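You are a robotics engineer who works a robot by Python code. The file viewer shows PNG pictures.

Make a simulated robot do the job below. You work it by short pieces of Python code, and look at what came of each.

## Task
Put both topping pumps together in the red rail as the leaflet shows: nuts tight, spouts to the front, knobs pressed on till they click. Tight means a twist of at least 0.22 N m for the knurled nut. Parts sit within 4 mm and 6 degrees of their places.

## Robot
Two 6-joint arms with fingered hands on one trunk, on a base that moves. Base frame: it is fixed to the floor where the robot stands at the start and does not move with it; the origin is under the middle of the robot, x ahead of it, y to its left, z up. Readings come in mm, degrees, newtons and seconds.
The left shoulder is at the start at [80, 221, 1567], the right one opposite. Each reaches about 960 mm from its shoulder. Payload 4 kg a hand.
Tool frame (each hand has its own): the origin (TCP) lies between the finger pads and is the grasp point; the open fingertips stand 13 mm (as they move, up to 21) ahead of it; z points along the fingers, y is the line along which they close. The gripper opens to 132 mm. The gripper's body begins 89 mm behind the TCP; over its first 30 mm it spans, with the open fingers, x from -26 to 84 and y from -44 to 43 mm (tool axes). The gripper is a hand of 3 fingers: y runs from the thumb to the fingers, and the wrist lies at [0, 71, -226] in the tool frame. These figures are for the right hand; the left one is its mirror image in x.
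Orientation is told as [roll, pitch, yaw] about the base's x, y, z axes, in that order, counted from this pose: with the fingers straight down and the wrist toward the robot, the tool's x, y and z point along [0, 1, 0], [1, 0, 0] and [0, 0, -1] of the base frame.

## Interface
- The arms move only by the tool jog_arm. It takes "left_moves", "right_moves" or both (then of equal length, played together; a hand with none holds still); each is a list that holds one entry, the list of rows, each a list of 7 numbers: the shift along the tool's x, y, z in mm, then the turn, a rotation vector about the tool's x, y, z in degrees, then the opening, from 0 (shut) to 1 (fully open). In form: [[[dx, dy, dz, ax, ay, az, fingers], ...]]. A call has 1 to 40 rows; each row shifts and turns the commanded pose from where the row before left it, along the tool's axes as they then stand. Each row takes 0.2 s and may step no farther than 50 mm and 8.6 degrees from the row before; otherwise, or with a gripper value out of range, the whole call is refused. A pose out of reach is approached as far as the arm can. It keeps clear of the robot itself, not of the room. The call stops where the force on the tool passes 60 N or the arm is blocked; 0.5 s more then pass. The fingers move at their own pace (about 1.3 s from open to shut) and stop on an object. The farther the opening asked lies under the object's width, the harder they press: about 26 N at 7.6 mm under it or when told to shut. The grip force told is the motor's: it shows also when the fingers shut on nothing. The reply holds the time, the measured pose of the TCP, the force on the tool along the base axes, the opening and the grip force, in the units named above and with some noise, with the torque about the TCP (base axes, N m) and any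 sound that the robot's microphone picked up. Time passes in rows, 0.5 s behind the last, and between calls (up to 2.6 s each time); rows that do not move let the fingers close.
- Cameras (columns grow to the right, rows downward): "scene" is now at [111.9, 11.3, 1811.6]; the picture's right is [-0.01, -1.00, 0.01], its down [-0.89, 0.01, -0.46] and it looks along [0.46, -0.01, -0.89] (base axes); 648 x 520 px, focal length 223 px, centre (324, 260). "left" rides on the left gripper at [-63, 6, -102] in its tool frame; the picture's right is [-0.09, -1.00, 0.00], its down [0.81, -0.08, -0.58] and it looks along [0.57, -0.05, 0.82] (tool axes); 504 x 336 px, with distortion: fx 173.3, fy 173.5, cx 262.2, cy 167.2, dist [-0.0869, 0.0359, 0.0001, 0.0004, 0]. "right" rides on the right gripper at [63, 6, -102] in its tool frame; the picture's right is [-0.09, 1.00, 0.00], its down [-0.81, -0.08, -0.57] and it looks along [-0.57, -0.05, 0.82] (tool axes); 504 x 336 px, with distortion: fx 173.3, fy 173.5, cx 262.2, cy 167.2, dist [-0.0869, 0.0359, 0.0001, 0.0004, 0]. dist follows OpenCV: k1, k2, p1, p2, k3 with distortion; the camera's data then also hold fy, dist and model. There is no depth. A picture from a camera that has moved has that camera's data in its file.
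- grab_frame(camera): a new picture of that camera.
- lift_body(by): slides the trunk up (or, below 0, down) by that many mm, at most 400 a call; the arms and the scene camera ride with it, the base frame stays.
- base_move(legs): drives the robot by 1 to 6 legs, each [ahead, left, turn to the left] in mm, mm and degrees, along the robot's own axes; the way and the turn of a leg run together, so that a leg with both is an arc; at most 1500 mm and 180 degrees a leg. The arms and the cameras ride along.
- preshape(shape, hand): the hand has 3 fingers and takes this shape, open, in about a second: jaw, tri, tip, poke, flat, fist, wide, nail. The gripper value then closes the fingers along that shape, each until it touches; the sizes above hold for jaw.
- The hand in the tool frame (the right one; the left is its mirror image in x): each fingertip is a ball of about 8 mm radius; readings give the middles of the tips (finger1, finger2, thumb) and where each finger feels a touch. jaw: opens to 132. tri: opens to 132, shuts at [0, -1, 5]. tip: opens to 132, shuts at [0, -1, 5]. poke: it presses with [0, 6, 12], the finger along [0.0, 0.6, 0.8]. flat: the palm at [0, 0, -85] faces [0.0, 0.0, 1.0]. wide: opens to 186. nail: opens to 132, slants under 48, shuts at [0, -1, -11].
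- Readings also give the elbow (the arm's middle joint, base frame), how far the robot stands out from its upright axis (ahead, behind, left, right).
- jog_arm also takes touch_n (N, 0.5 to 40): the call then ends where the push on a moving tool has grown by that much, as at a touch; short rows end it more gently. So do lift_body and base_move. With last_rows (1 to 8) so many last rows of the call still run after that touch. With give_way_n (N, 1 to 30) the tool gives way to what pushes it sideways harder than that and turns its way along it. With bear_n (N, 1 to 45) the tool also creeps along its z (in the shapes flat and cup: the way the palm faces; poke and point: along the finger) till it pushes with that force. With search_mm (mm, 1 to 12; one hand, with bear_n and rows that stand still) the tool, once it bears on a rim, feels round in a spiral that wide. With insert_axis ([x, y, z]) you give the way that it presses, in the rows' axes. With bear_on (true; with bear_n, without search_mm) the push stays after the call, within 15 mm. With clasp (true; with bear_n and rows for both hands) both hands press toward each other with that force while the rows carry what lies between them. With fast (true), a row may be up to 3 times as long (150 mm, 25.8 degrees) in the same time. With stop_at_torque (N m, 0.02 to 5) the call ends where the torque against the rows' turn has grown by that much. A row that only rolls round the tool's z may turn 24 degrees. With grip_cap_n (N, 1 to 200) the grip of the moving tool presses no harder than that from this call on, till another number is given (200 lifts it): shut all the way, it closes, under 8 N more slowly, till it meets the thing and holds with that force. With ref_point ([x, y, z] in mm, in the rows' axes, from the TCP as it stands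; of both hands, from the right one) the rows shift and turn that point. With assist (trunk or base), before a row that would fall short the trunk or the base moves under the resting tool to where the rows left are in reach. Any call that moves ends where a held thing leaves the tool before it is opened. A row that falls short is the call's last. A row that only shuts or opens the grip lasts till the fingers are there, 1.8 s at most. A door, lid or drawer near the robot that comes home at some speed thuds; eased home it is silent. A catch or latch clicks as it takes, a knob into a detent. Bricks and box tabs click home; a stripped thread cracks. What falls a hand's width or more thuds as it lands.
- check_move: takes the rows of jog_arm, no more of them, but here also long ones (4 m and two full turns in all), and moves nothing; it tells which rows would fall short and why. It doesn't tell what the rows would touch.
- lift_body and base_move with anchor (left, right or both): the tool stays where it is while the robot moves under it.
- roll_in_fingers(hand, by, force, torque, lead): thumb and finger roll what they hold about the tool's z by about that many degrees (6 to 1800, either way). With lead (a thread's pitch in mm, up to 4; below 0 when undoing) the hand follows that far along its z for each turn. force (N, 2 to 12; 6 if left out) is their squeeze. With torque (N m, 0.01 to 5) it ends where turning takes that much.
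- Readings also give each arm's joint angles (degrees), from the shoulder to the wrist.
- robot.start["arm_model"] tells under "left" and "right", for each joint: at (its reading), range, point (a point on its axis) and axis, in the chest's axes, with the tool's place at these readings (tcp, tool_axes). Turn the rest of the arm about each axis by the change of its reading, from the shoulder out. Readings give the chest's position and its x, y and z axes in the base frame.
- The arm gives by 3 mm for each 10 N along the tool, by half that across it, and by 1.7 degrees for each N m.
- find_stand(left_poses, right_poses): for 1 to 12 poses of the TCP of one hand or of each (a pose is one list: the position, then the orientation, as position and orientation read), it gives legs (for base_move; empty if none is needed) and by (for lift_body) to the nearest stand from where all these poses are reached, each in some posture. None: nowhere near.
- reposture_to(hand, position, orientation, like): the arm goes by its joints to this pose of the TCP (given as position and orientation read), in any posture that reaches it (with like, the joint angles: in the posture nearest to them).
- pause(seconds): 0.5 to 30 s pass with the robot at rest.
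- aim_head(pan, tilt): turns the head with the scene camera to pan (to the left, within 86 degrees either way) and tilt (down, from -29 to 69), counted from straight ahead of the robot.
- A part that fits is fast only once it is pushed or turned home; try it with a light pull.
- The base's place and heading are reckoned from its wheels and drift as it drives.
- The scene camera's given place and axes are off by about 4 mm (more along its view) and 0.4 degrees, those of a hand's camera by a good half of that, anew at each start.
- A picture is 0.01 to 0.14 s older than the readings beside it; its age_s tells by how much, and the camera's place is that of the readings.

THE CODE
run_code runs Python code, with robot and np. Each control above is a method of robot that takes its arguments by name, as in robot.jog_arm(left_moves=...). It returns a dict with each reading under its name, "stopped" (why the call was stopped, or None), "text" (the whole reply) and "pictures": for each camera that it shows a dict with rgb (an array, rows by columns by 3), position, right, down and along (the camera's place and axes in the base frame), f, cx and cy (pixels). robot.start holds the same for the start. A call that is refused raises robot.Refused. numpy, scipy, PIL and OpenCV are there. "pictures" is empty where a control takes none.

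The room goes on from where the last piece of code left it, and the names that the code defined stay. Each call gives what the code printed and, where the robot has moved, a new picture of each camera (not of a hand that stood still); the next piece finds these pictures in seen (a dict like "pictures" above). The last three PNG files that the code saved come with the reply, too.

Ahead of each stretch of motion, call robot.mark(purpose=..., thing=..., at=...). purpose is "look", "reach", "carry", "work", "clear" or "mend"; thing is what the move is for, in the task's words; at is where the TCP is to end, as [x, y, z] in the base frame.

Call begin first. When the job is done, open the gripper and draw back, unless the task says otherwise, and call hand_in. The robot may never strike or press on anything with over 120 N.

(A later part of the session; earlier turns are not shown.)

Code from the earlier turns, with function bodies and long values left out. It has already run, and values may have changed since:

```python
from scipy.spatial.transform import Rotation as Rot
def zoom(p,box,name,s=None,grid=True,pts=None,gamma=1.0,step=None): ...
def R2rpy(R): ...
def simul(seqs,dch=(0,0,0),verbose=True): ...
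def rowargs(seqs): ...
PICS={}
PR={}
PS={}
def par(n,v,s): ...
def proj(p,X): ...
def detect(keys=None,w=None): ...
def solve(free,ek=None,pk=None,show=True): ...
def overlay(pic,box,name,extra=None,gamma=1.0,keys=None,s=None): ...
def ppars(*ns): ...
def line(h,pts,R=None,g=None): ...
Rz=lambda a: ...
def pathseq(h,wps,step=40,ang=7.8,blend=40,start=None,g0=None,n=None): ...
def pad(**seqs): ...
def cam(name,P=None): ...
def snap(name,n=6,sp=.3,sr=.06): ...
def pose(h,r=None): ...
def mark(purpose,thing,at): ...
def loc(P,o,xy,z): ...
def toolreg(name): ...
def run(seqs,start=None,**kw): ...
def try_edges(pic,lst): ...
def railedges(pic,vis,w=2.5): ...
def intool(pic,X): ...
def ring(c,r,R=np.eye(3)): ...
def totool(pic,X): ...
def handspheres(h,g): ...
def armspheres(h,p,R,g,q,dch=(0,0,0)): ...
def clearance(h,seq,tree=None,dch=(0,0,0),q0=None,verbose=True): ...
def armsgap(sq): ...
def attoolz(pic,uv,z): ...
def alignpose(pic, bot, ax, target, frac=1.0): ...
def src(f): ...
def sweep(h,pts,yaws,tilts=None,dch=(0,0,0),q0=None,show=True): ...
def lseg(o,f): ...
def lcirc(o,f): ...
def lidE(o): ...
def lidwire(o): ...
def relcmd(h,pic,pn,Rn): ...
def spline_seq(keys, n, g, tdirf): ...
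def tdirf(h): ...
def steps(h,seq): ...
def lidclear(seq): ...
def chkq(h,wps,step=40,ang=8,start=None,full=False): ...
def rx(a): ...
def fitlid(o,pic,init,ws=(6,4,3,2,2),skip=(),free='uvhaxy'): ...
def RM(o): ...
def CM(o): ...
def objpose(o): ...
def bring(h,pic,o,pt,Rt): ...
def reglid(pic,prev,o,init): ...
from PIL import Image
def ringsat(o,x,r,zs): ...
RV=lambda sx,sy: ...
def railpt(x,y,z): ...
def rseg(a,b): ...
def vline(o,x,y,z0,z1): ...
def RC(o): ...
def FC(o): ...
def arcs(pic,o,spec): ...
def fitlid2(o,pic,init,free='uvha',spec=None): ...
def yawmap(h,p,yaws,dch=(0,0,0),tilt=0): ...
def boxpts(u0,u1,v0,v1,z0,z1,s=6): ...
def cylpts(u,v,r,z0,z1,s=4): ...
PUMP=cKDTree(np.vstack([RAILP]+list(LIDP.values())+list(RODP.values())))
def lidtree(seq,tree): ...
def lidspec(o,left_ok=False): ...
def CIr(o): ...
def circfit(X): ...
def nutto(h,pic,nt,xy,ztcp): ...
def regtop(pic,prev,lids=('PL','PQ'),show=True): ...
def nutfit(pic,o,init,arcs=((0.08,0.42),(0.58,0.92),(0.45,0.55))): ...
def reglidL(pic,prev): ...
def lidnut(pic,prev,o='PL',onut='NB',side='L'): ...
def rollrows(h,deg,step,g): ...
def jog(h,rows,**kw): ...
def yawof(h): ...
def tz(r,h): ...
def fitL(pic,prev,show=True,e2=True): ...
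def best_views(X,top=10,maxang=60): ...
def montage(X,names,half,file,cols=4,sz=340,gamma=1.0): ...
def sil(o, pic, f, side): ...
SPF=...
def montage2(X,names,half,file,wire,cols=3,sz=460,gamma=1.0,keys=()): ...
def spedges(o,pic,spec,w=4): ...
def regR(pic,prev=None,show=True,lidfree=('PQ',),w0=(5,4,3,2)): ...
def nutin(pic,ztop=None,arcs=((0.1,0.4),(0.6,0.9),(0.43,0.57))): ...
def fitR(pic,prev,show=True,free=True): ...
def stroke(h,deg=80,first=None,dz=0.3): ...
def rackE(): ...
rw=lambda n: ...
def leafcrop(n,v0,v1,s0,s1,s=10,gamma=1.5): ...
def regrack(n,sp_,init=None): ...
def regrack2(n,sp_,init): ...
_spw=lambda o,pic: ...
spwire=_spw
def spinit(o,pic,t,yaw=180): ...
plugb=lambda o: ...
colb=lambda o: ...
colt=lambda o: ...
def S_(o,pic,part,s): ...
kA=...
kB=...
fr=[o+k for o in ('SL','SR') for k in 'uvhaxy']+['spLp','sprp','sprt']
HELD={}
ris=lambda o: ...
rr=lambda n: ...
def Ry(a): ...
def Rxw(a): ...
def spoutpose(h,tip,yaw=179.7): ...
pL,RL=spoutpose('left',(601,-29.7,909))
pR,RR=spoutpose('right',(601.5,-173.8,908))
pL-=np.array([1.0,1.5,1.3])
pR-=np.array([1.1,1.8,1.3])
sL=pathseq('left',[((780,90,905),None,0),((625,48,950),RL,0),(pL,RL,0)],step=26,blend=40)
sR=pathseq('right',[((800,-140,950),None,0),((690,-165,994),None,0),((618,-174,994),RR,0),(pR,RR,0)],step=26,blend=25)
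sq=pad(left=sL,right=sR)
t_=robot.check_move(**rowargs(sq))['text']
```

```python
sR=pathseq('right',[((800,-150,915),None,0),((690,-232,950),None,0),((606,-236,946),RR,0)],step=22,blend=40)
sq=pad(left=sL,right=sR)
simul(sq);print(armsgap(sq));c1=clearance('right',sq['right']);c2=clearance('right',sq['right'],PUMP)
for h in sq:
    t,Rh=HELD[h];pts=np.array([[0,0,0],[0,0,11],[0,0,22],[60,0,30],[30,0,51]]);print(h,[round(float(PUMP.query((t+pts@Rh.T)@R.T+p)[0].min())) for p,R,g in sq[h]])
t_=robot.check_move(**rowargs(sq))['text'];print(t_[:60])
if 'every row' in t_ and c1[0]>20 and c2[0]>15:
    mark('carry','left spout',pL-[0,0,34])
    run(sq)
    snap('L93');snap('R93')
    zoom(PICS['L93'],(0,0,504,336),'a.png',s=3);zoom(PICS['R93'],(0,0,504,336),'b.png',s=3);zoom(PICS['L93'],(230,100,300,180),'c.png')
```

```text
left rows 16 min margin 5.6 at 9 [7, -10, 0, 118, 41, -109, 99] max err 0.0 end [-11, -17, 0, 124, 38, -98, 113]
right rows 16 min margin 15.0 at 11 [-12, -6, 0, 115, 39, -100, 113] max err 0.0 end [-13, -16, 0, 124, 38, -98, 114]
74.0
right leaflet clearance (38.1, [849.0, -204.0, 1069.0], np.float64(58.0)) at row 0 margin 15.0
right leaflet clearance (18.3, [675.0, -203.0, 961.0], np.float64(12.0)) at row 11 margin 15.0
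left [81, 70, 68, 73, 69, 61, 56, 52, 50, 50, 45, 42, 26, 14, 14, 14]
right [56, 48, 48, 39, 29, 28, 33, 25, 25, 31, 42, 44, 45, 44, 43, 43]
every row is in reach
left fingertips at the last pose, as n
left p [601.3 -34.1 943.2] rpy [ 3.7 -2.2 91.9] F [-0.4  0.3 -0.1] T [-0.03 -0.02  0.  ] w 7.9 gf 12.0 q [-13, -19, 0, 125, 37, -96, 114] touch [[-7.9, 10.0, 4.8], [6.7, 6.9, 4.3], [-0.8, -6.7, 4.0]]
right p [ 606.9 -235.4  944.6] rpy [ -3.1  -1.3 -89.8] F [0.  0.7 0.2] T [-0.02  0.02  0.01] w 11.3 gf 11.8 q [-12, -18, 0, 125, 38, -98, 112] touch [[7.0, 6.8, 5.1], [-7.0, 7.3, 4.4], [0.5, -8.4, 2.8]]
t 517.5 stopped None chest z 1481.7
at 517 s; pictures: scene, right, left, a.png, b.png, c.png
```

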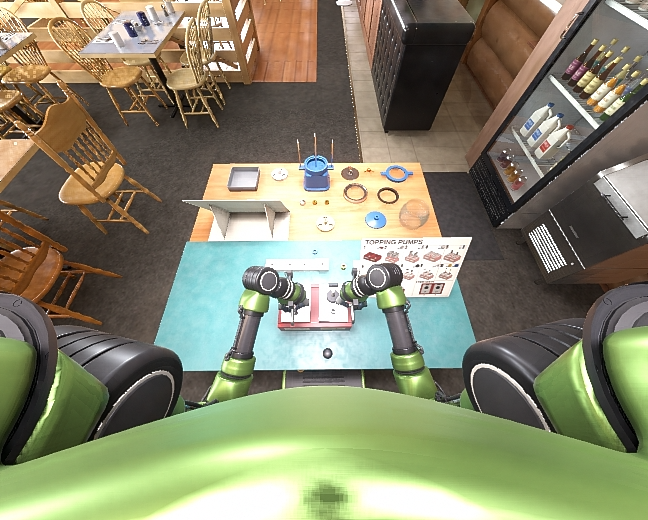

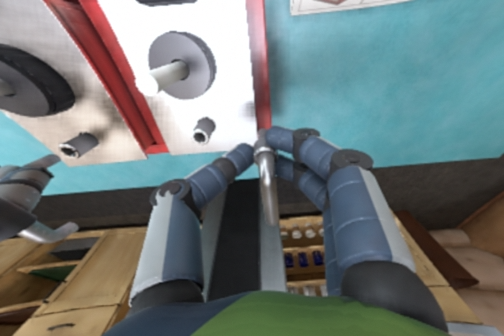

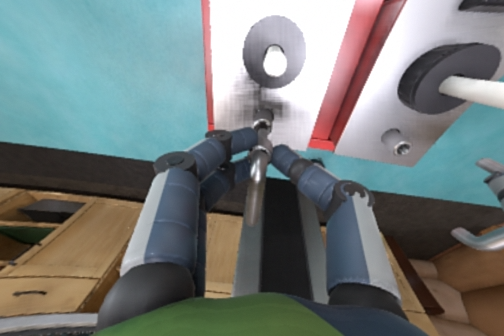

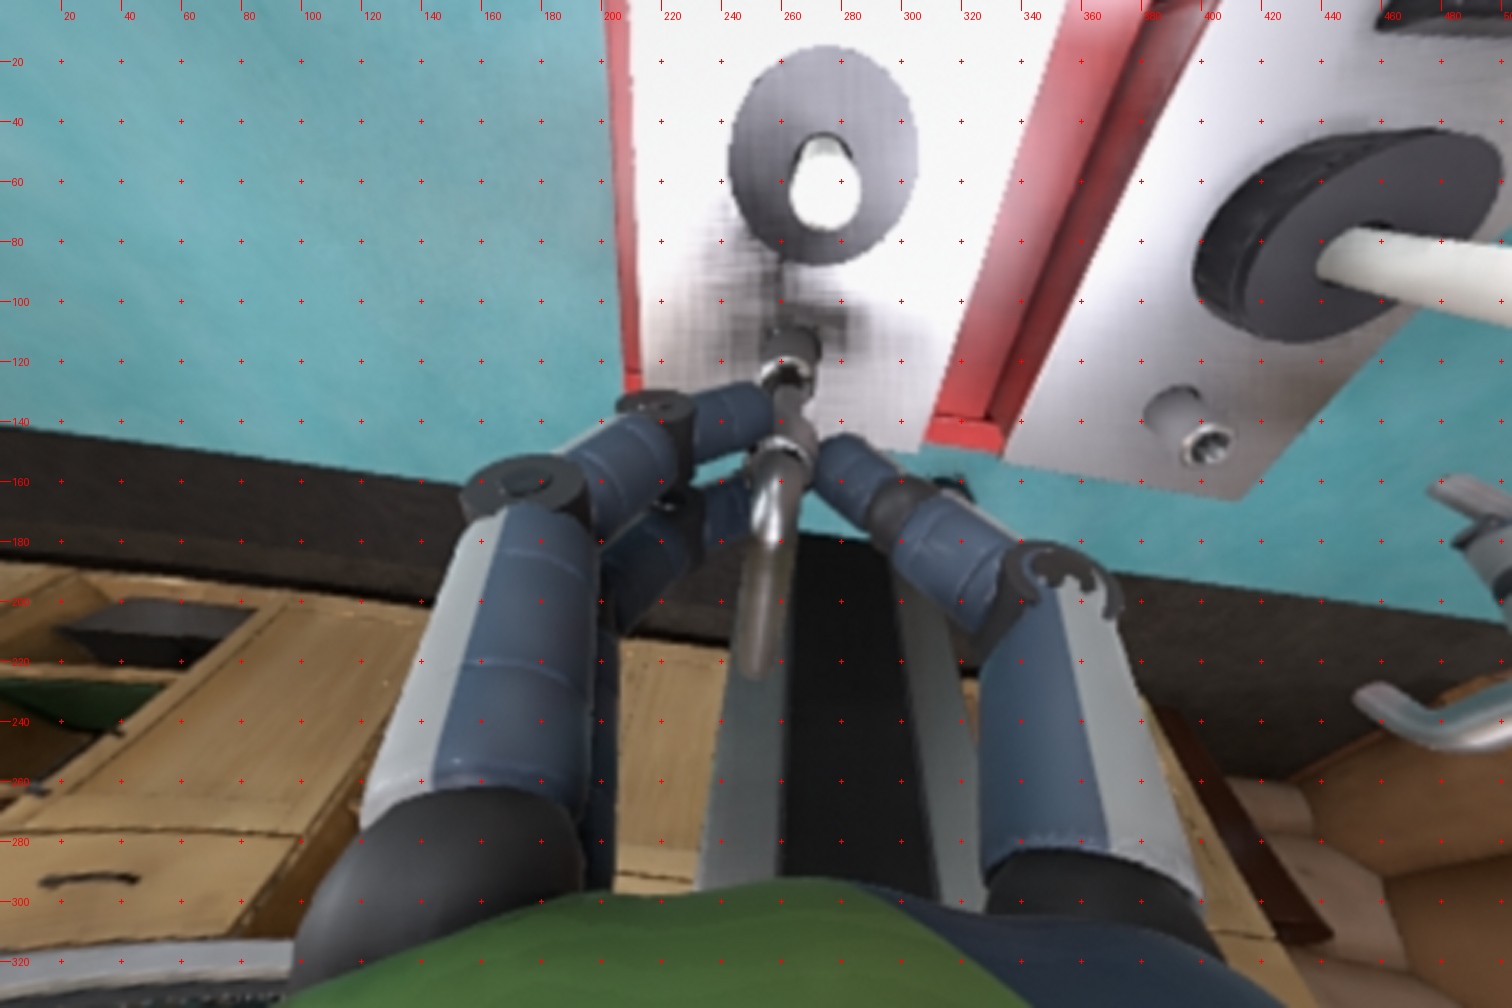

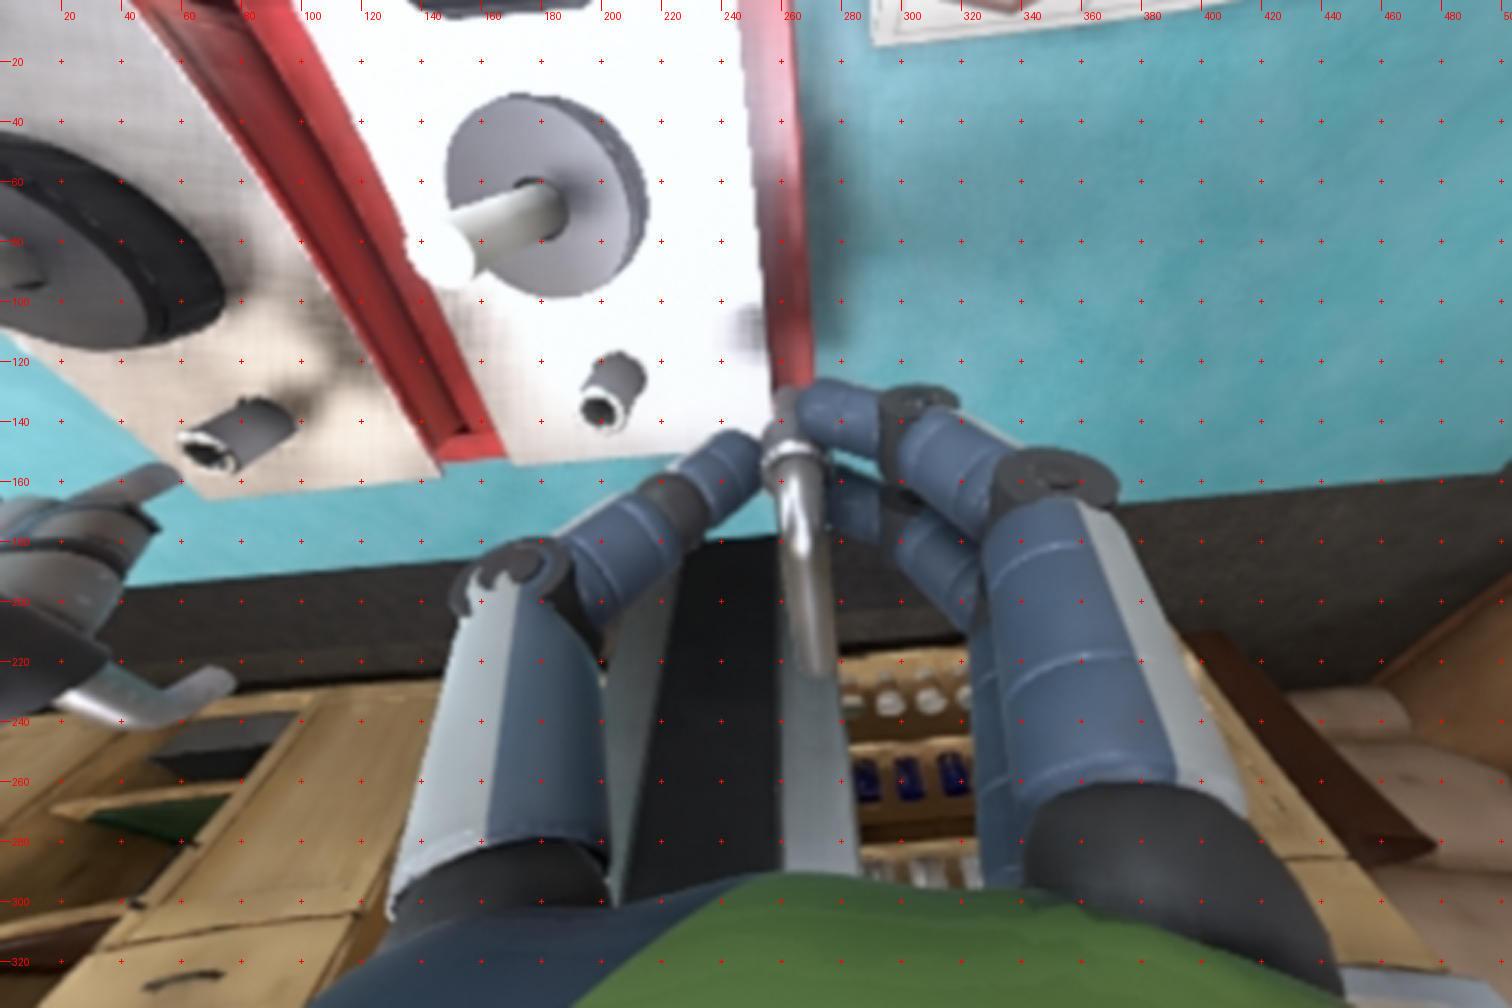

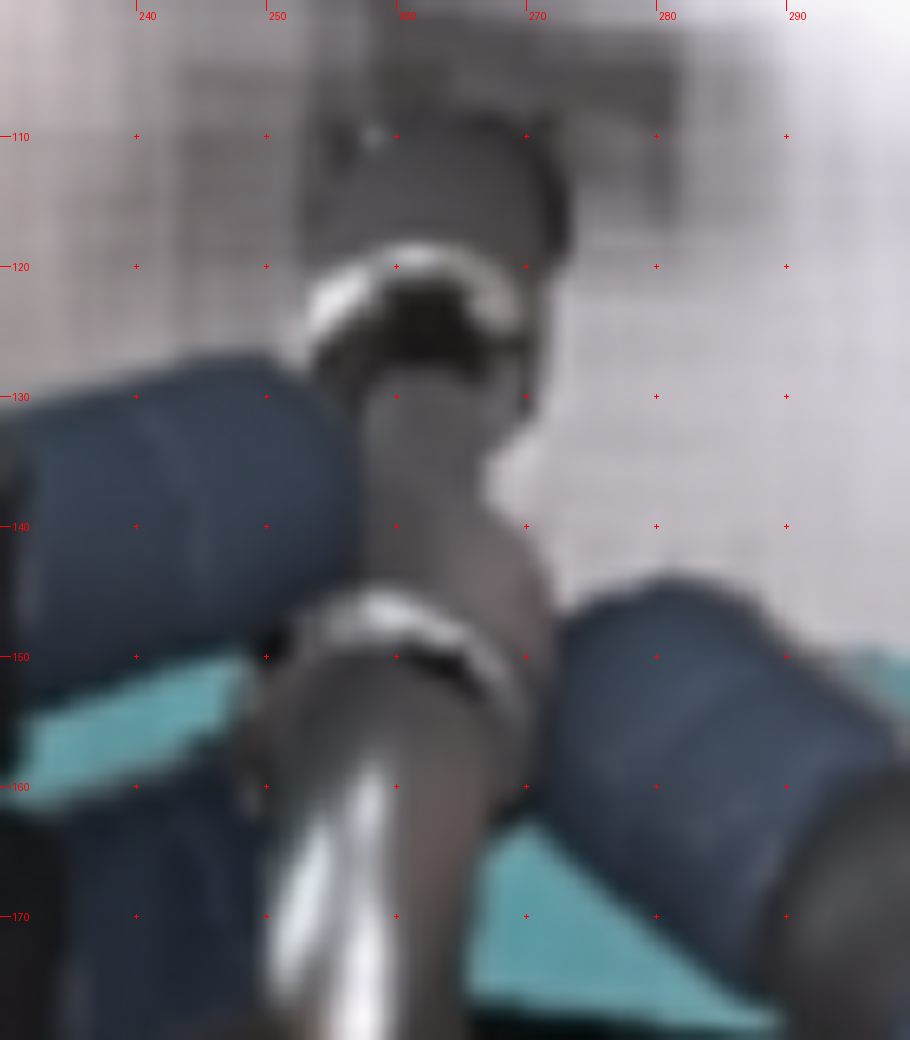

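```python
EL,EQ=lidE('PL'),lidE('PQ')
def initpic(n,t=(1,1.5,1.2)):
    for k in ppars(n): par(k,0,1.5 if '_t' in k else 0.15)
    for i in range(3): PR[f'{n}_t{i}']=t[i]
initpic('L93');initpic('R93')
nutc=lambda o:lcirc(o,lambda P:(P[o+'nx'],P[o+'ny'],P['nuth'],P['nutr']))
for o in('PL','PQ'): par(o+'nx',0,1);par(o+'ny',0,1);par(o+'rx',PR['ls'],1);par(o+'ry',0,1)
par('nuth',21.5,1.5);par('nutr',24.2,.3);par('rish',26,2);par('risr',8.5,.5)
risc=lambda o,r=None:lcirc(o,lambda P:(P[o+'rx'],P[o+'ry'],P['rish'],r or P['risr']))
k1=try_edges('L93',[(EL[3],.15,.7,8,'grad',3),(EL[1],.3,.95,10,'grad',3),(EL[2],.02,.18,3,'grad',3),(EQ[3],.03,.7,10,'grad',3),(EQ[2],.1,.95,8,'grad',3),(EQ[1],.6,.95,6,'grad',3),(nutc('PL'),.3,.7,8,'grad',3),(nutc('PQ'),.8,1.2,8,'grad',3)])
k1+=railedges('L93',[(3,.1,.8,8,'teal')],3)
k2=try_edges('R93',[(EQ[1],.3,.8,8,'grad',3),(EQ[3],.03,.3,4,'grad',3),(EQ[3],.55,.7,3,'grad',3),(EQ[2],.5,.97,6,'grad',3),(EL[1],.3,.95,10,'grad',3),(EL[2],.05,.95,8,'grad',3),(EL[3],.05,.4,6,'grad',3),(nutc('PQ'),.85,1.15,6,'grad',3),(nutc('PQ'),.55,.72,4,'grad',3)])
k2+=railedges('R93',[(1,.1,.8,8,'teal')],3)
for w in (4,2.5): detect(k1+k2,w=w);solve(ppars('L93','R93'),k1+k2,[],show=False)
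for k in ('PQu','PQv','PQa'): par(k,PR[k],0.7)
detect(k1+k2,w=2);solve(ppars('L93','R93')+['PQu','PQv','PQa','nuth','PLnx','PQnx'],k1+k2,[])
for n in('L93','R93'): print(n,[round(PR[k],2) for k in ppars(n)],toolreg(n)[0].round(1))
def setheld(o,n,h):
    pt,Rt_=toolreg(n);t,Rh=HELD[h];Ro=Rt_@Rh;po=pt+Rt_@t+Ro@[0,0,PR['spLp']]
    a=np.degrees(np.arctan2(Ro[1,0],Ro[0,0]));e=Rot.from_matrix(Ro).as_euler('xyz',degrees=True)
    PR[o+'u'],PR[o+'v'],PR[o+'h']=po;PR[o+'a']=e[2]%360;PR[o+'x'],PR[o+'y']=e[:2]
setheld('SL','L93','left');setheld('SR','R93','right')
tt=np.linspace(0,1,30)
wire=lambda n:spwire('SL',n)+spwire('SR',n)+[risc(o,r)(PR,tt) for o in('PL','PQ') for r in (None,5)]
overlay('L93',(190,0,504,200),'a.png',keys=k1);overlay('R93',(0,0,300,200),'b.png',keys=k2)
montage2((601,-30,903),['L93','R93'],24,'c.png',wire,cols=2,sz=690,gamma=.8);A=np.array(Image.open('c.png'))
montage2((601,-174,895),['L93','R93'],24,'c.png',wire,cols=2,sz=690);B=np.array(Image.open('c.png'))
Image.fromarray(np.vstack([A,B])).save('c.png')
```

```text
PQu=661.18±0.33  PQv=-174.58±0.20  PQa=178.66±0.19  nuth=23.38±0.33  PLnx=1.41±0.39  PQnx=0.60±0.28
rms px {'L93_2x': 0.71, 'L93_8x': 0.65, 'R93_2x': 0.71, 'R93_4x': 0.57, 'R93_7x': 0.88, 'R93_8x': 0.56, 'R93_9x': 0.75}
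L93 [1.31, 1.69, 2.01, -0.05, 0.03, -0.03] [602.6 -32.5 945.3]
R93 [-0.04, 1.89, 2.18, -0.02, -0.07, 0.21] [ 606.9 -233.4  946.8]
at 517 s; pictures: a.png, b.png, c.png
```

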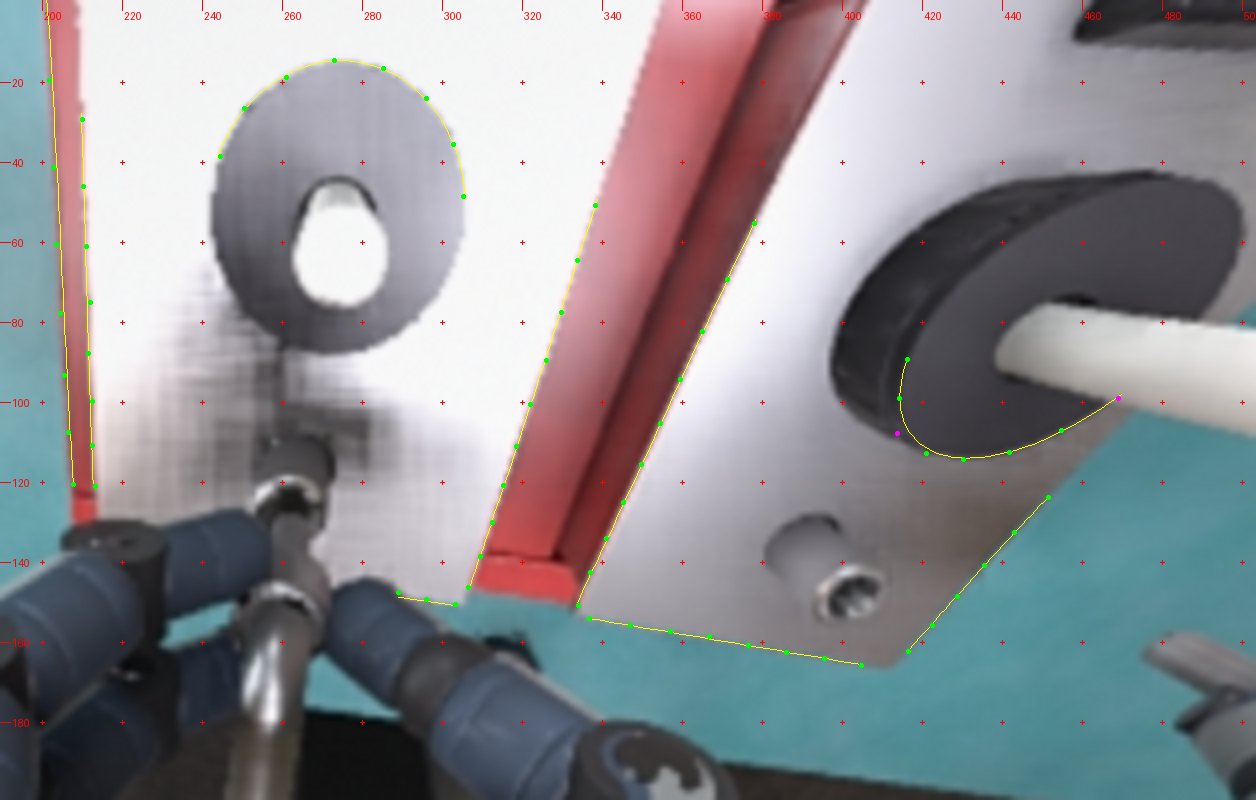

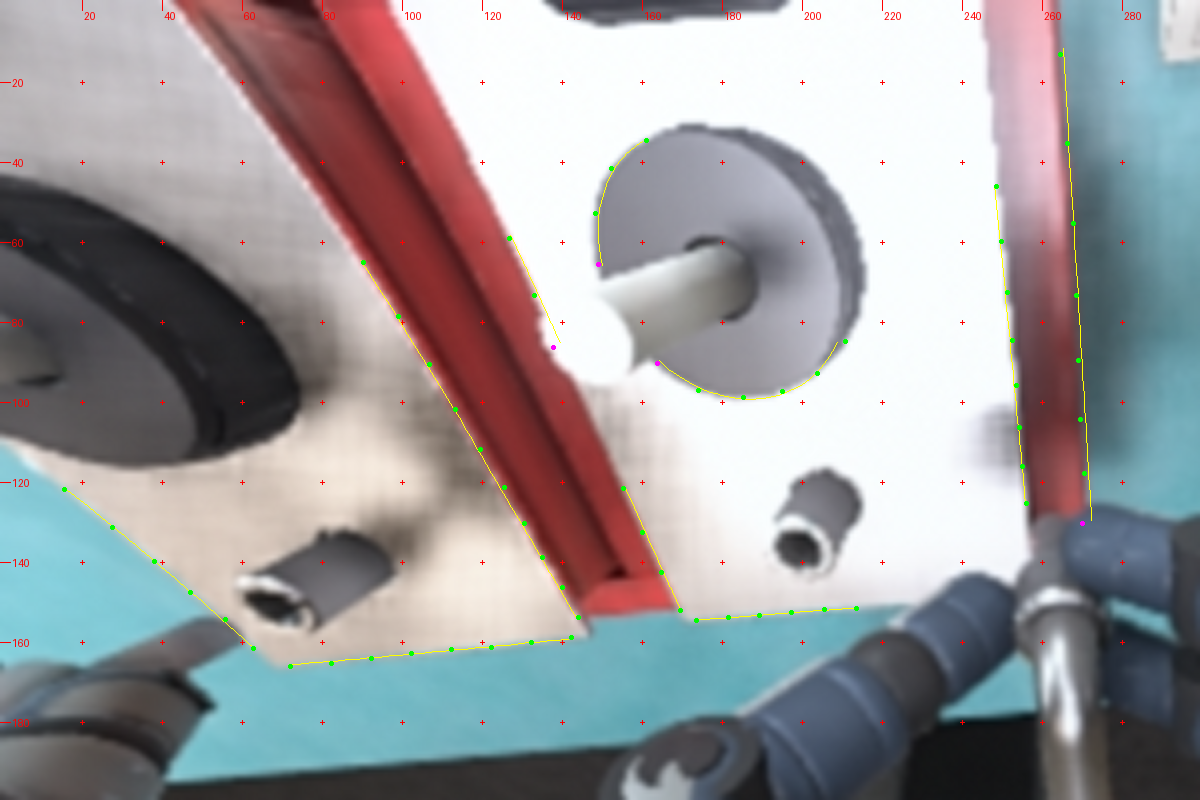

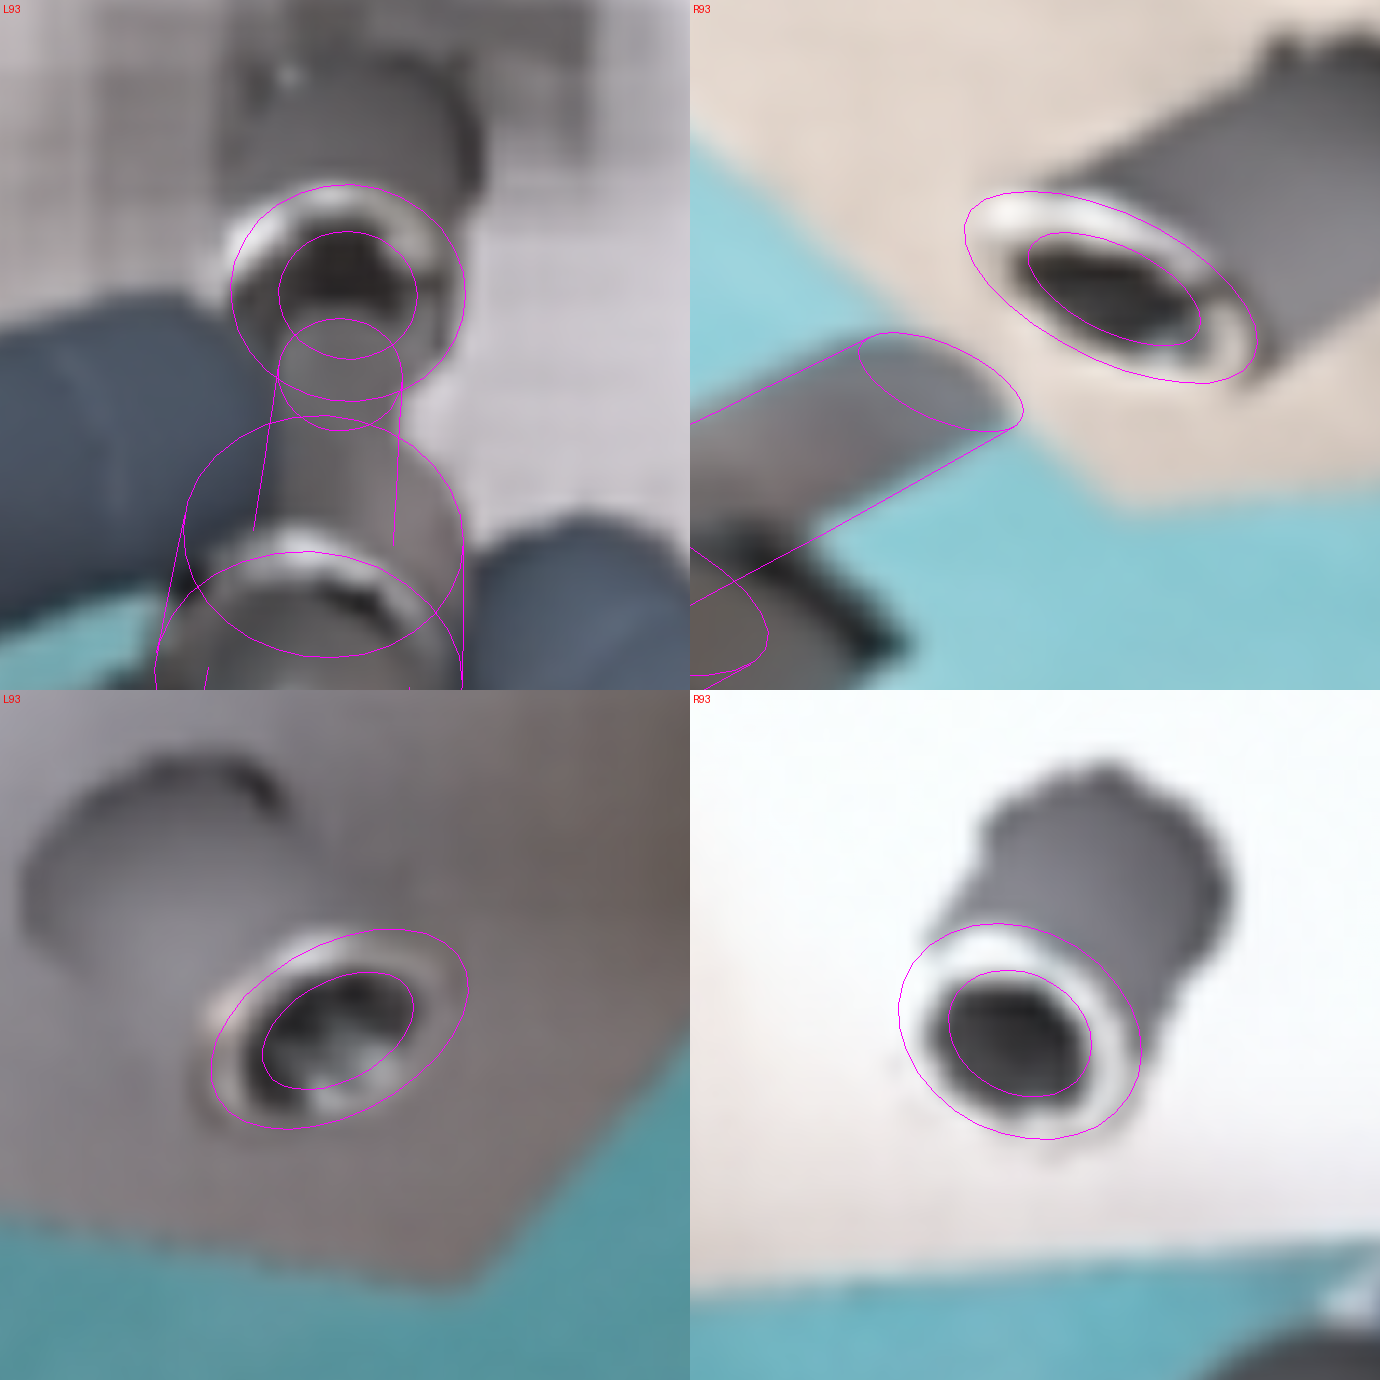

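```python
pt,Rt_=toolreg('L93');print('tip now',(pt+Rt_@HELD['left'][0]).round(1),'yaw',PR['SLa'],PR['SLx'],PR['SLy'])
pA,RA=relcmd('left','L93',*spoutpose('left',(601.0,-29.6,902)));print(pA.round(1),R2rpy(RA).round(1))
mark('carry','left spout',pA-[0,0,27.5])
r=run(line('left',[(pA,4),(pA-[0,0,30],3)],RA),touch_n=4)
snap('L94');snap('R94')
zoom(PICS['L94'],(215,90,315,230),'a.png',gamma=.8);zoom(PICS['R94'],(0,110,130,240),'b.png',gamma=.8)
```

```text
tip now [601.6 -29.9 908.9] yaw 179.49021947460972 -0.06748827314847795 -0.21646485133274804
[600.6 -33.8 936.4] [ 3.5 -2.1 92.2]
left p [601.  -33.7 907.2] rpy [ 3.2 -2.3 92.4] F [-2.9 -0.2  1.3] T [-0.01  0.02  0.03] w 7.9 gf 12.6 q [-13, -20, 0, 120, 37, -91, 110] touch [[-7.7, 8.5, 5.4], [6.7, 7.3, 5.3], [-0.7, -6.3, 4.2]]
t 520.3 stopped None chest z 1481.7
at 521 s; pictures: scene, left, a.png, b.png
```

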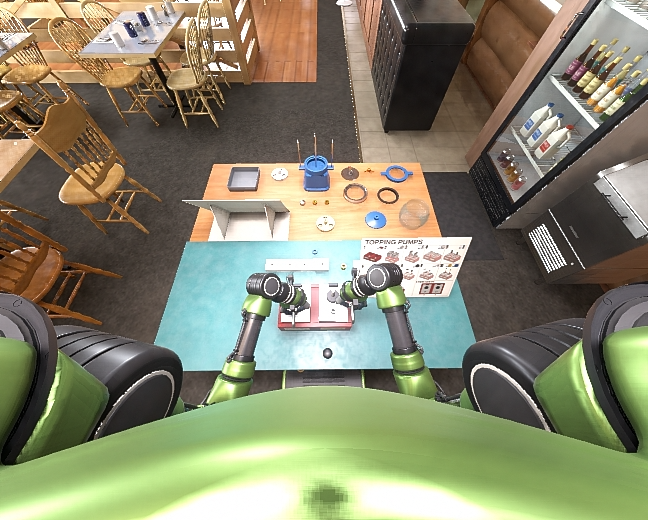

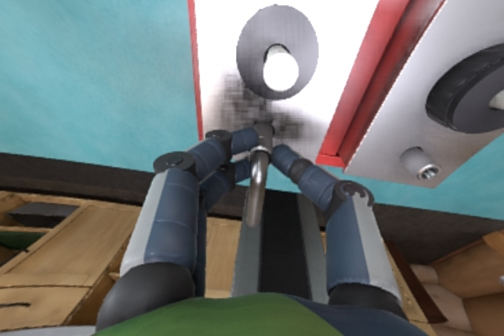

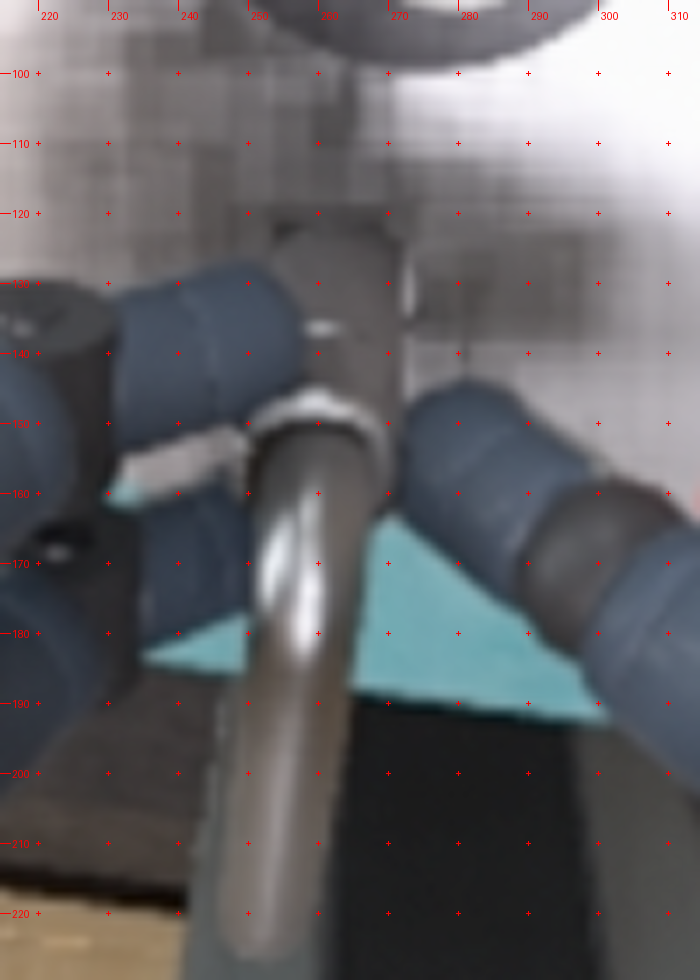

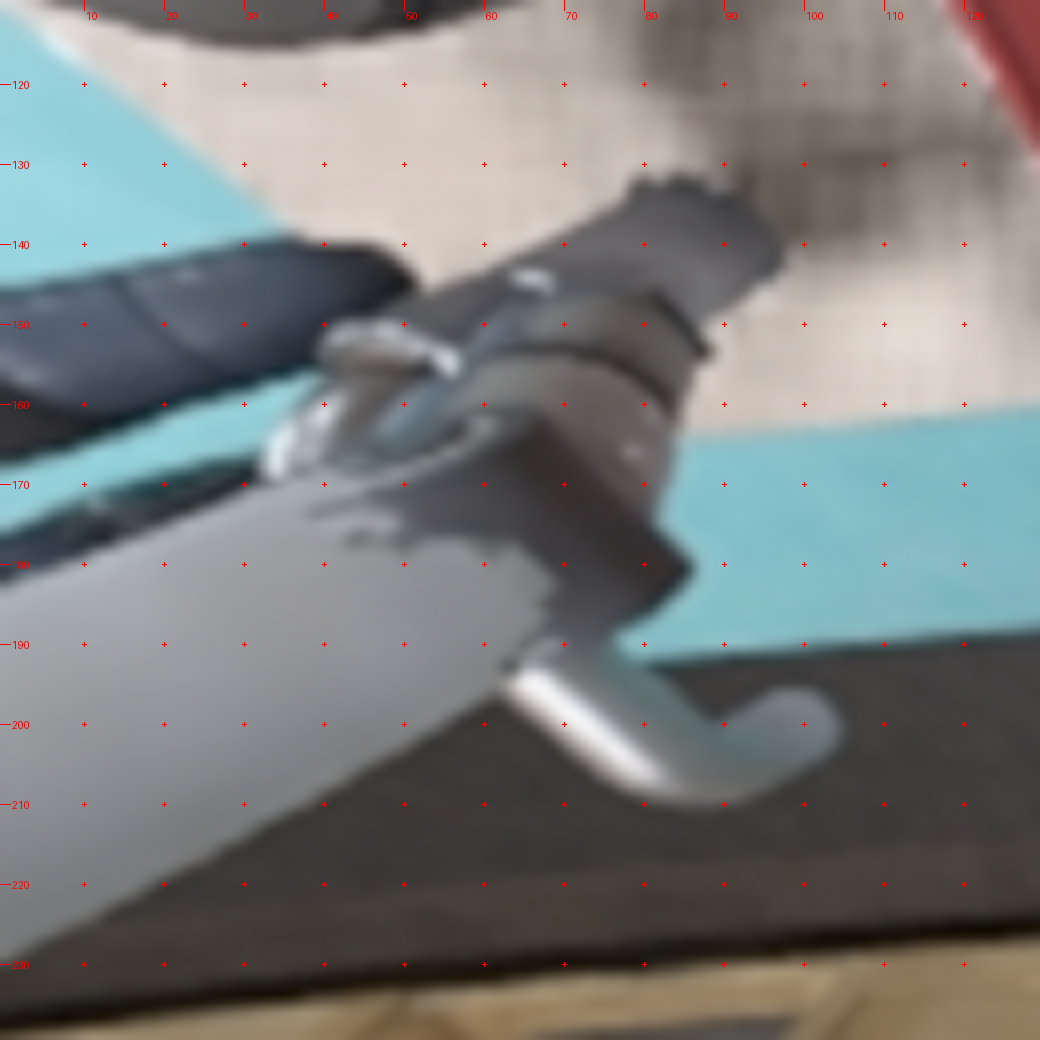

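```python
regtop('R94','R93');regtop('L94','L93')
def regfront(n):
    if n[0]=='L':
        ks=try_edges(n,[(EL[3],.1,.6,8,'grad',3),(EL[1],.4,.95,10,'grad',3),(EQ[3],.03,.6,10,'grad',3),(EQ[2],.1,.95,8,'grad',3),(nutc('PL'),.3,.7,8,'grad',3)])
    else:
        ks=try_edges(n,[(EQ[1],.4,.8,8,'grad',3),(EQ[3],.03,.3,4,'grad',3),(EL[1],.4,.95,10,'grad',3),(EL[2],.05,.6,8,'grad',3),(nutc('PQ'),.55,.72,4,'grad',3)])
    for w in (4,2.5,1.5): detect(ks,w=w);solve(ppars(n),ks,[],show=(w==1.5))
    print(n,[round(PR[k],2) for k in ppars(n)],toolreg(n)[0].round(1));return ks
k1=regfront('L94')
PR['SLu'],PR['SLv'],PR['SLh'],PR['SLa'],PR['SLx'],PR['SLy']=601,-29.6,896.2,179.7,0,0
montage2((585,-30,908),['L94','R94'],45,'a.png',lambda n:spwire('SL',n),cols=2,sz=700,gamma=.8)
print(intool('L94',(601,-29.6,896.2)))
```

```text
rms px {'L94_0x': 0.51, 'L94_4x': 0.51}
L94 [0.03, 1.73, 1.8, 0.04, 0.03, -0.26] [601.  -32.  908.8]
[[-0.78  1.89 12.69]]
at 521 s; pictures: a.png
```

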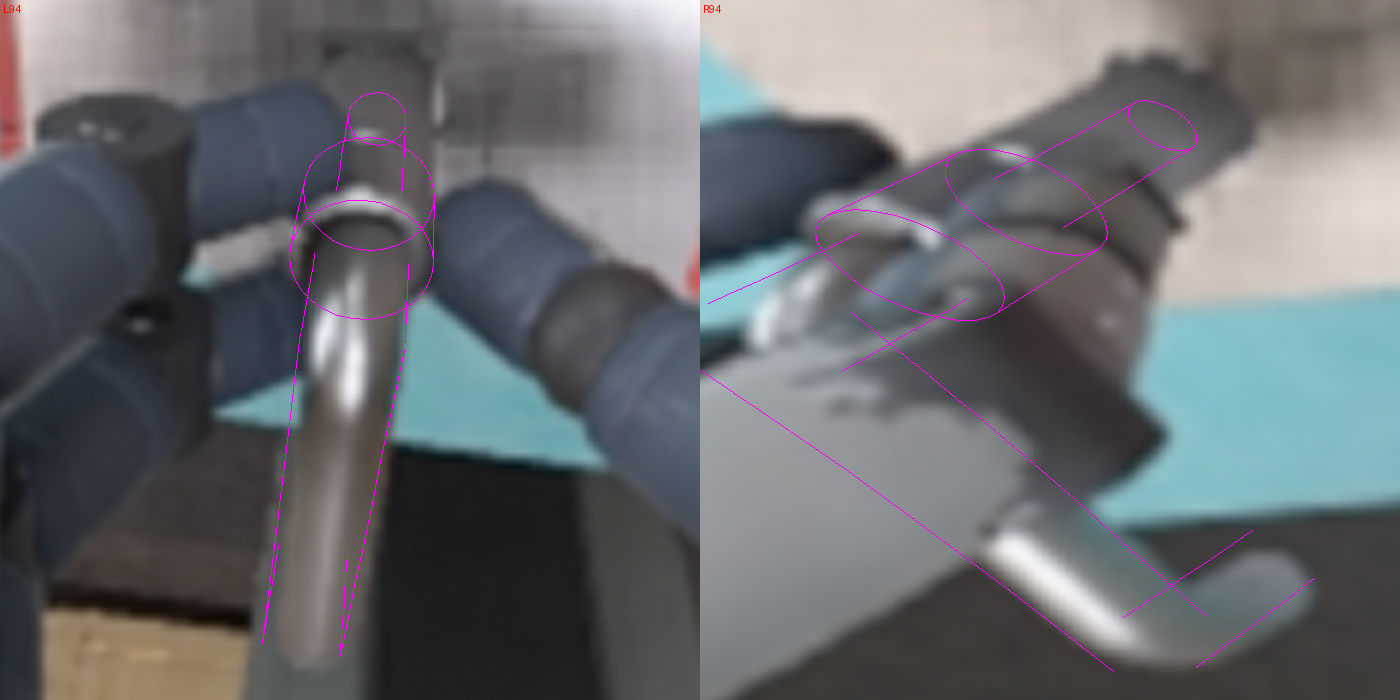

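```python
p,R=pose('left')
mark('work','left spout',p-[0,0,1])
r=run(line('left',[(p+[-0.5,0,-4],1.0)]),touch_n=4)
snap('L95');snap('R95');regtop('R95','R93');regtop('L95','L94');k1=regfront('L95')
montage2((585,-30,908),['L95','R95'],45,'a.png',lambda n:spwire('SL',n),cols=2,sz=700,gamma=.8)
```

```text
left p [600.5 -34.2 906.3] rpy [ 3.3 -2.2 92.5] F [-1.8 -0.2 -0.6] T [ 0.02 -0.01 -0.02] w 9.0 gf 12.4 q [-13, -20, 0, 120, 37, -90, 110] touch [[-7.6, 10.3, 5.7], [7.1, 6.3, 4.8], [-1.1, -5.8, 3.8]]
t 523.0 stopped stopped in row 5 (left hand): the force on the tool changed by as much as was asked; the commanded pose now lies on the row's line, as far along as the tool got chest z 1481.6

rms px {}
L95 [0.48, 1.82, 1.46, 0.05, 0.04, -0.24] [601.1 -32.4 907.7]
at 523 s; pictures: scene, a.png
```

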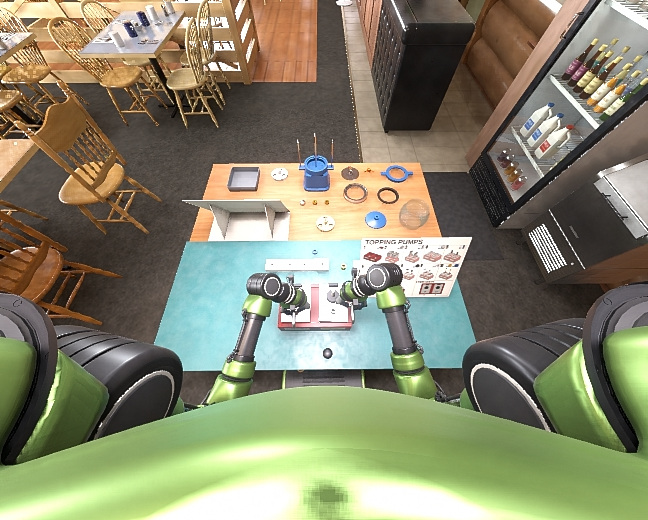

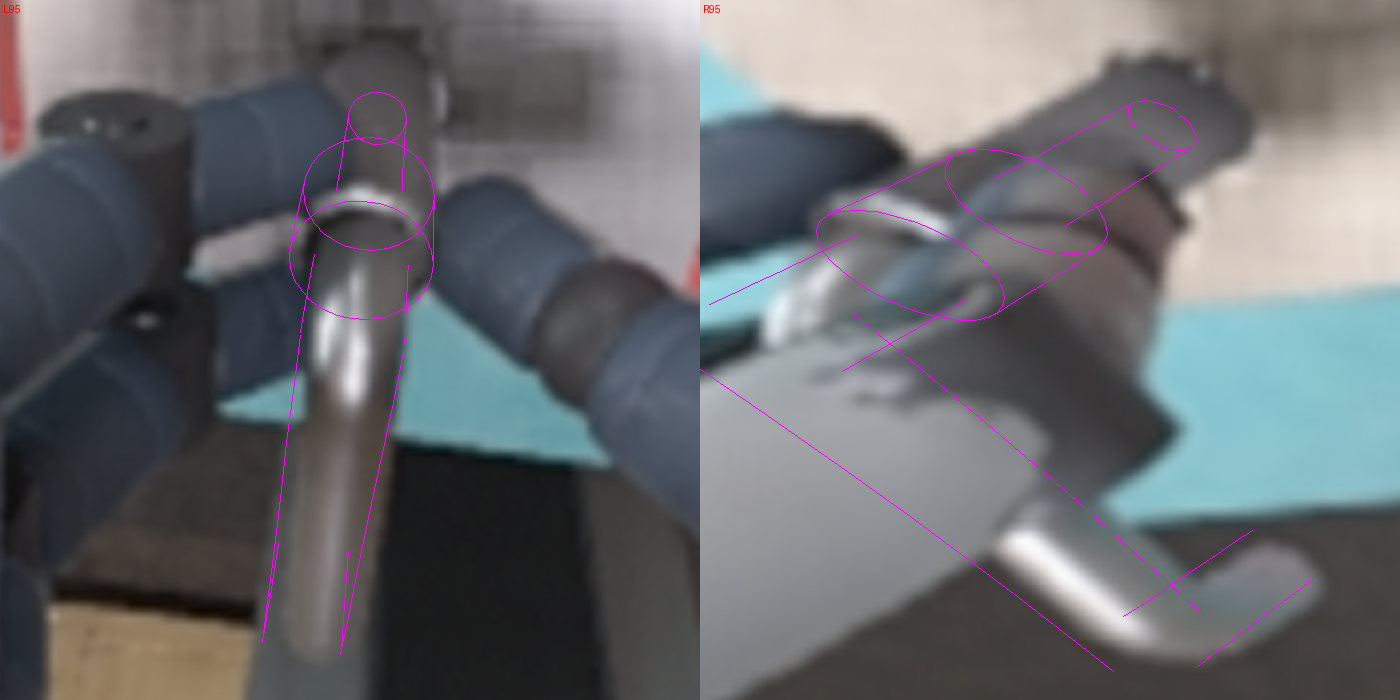

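```python
bv=best_views((935,-510,765),24,maxang=65);print([(o[0],o[1]) for o in bv])
montage((935,-510,760),[o[1] for o in bv],70,'a.png',cols=6,sz=230)
bv=best_views((462,-150,760),24,maxang=65);print([(o[0],o[1]) for o in bv])
montage((462,-150.5,758),[o[1] for o in bv],45,'b.png',cols=6,sz=230,gamma=.7)
```

```text
[(0.51, 'R18'), (0.51, 'R17'), (0.51, 'R16'), (0.48, 'R60'), (0.47, 'R57'), (0.47, 'R56'), (0.47, 'R55'), (0.47, 'R38'), (0.47, 'R37'), (0.46, 'R64'), (0.45, 'R36'), (0.45, 'L30'), (0.44, 'R2'), (0.43, 'R26'), (0.43, 'R25'), (0.43, 'L29'), (0.42, 'R54'), (0.41, 'R24'), (0.4, 'R4'), (0.4, 'R3'), (0.39, 'L24'), (0.38, 'R23'), (0.38, 'R15'), (0.38, 'L38')]
[(1.52, 'L68'), (1.52, 'L66'), (0.98, 'L65'), (0.74, 'L32'), (0.7, 'L31'), (0.68, 'R40'), (0.66, 'L28'), (0.63, 'R10'), (0.63, 'L27'), (0.6, 'R48'), (0.6, 'R47'), (0.59, 'R39'), (0.54, 'R84'), (0.54, 'R68'), (0.54, 'R67'), (0.54, 'L63'), (0.54, 'L62'), (0.54, 'L61'), (0.53, 'R85'), (0.53, 'R83'), (0.53, 'L59'), (0.53, 'L56'), (0.52, 'R46'), (0.52, 'L58')]
at 523 s; pictures: a.png, b.png
```

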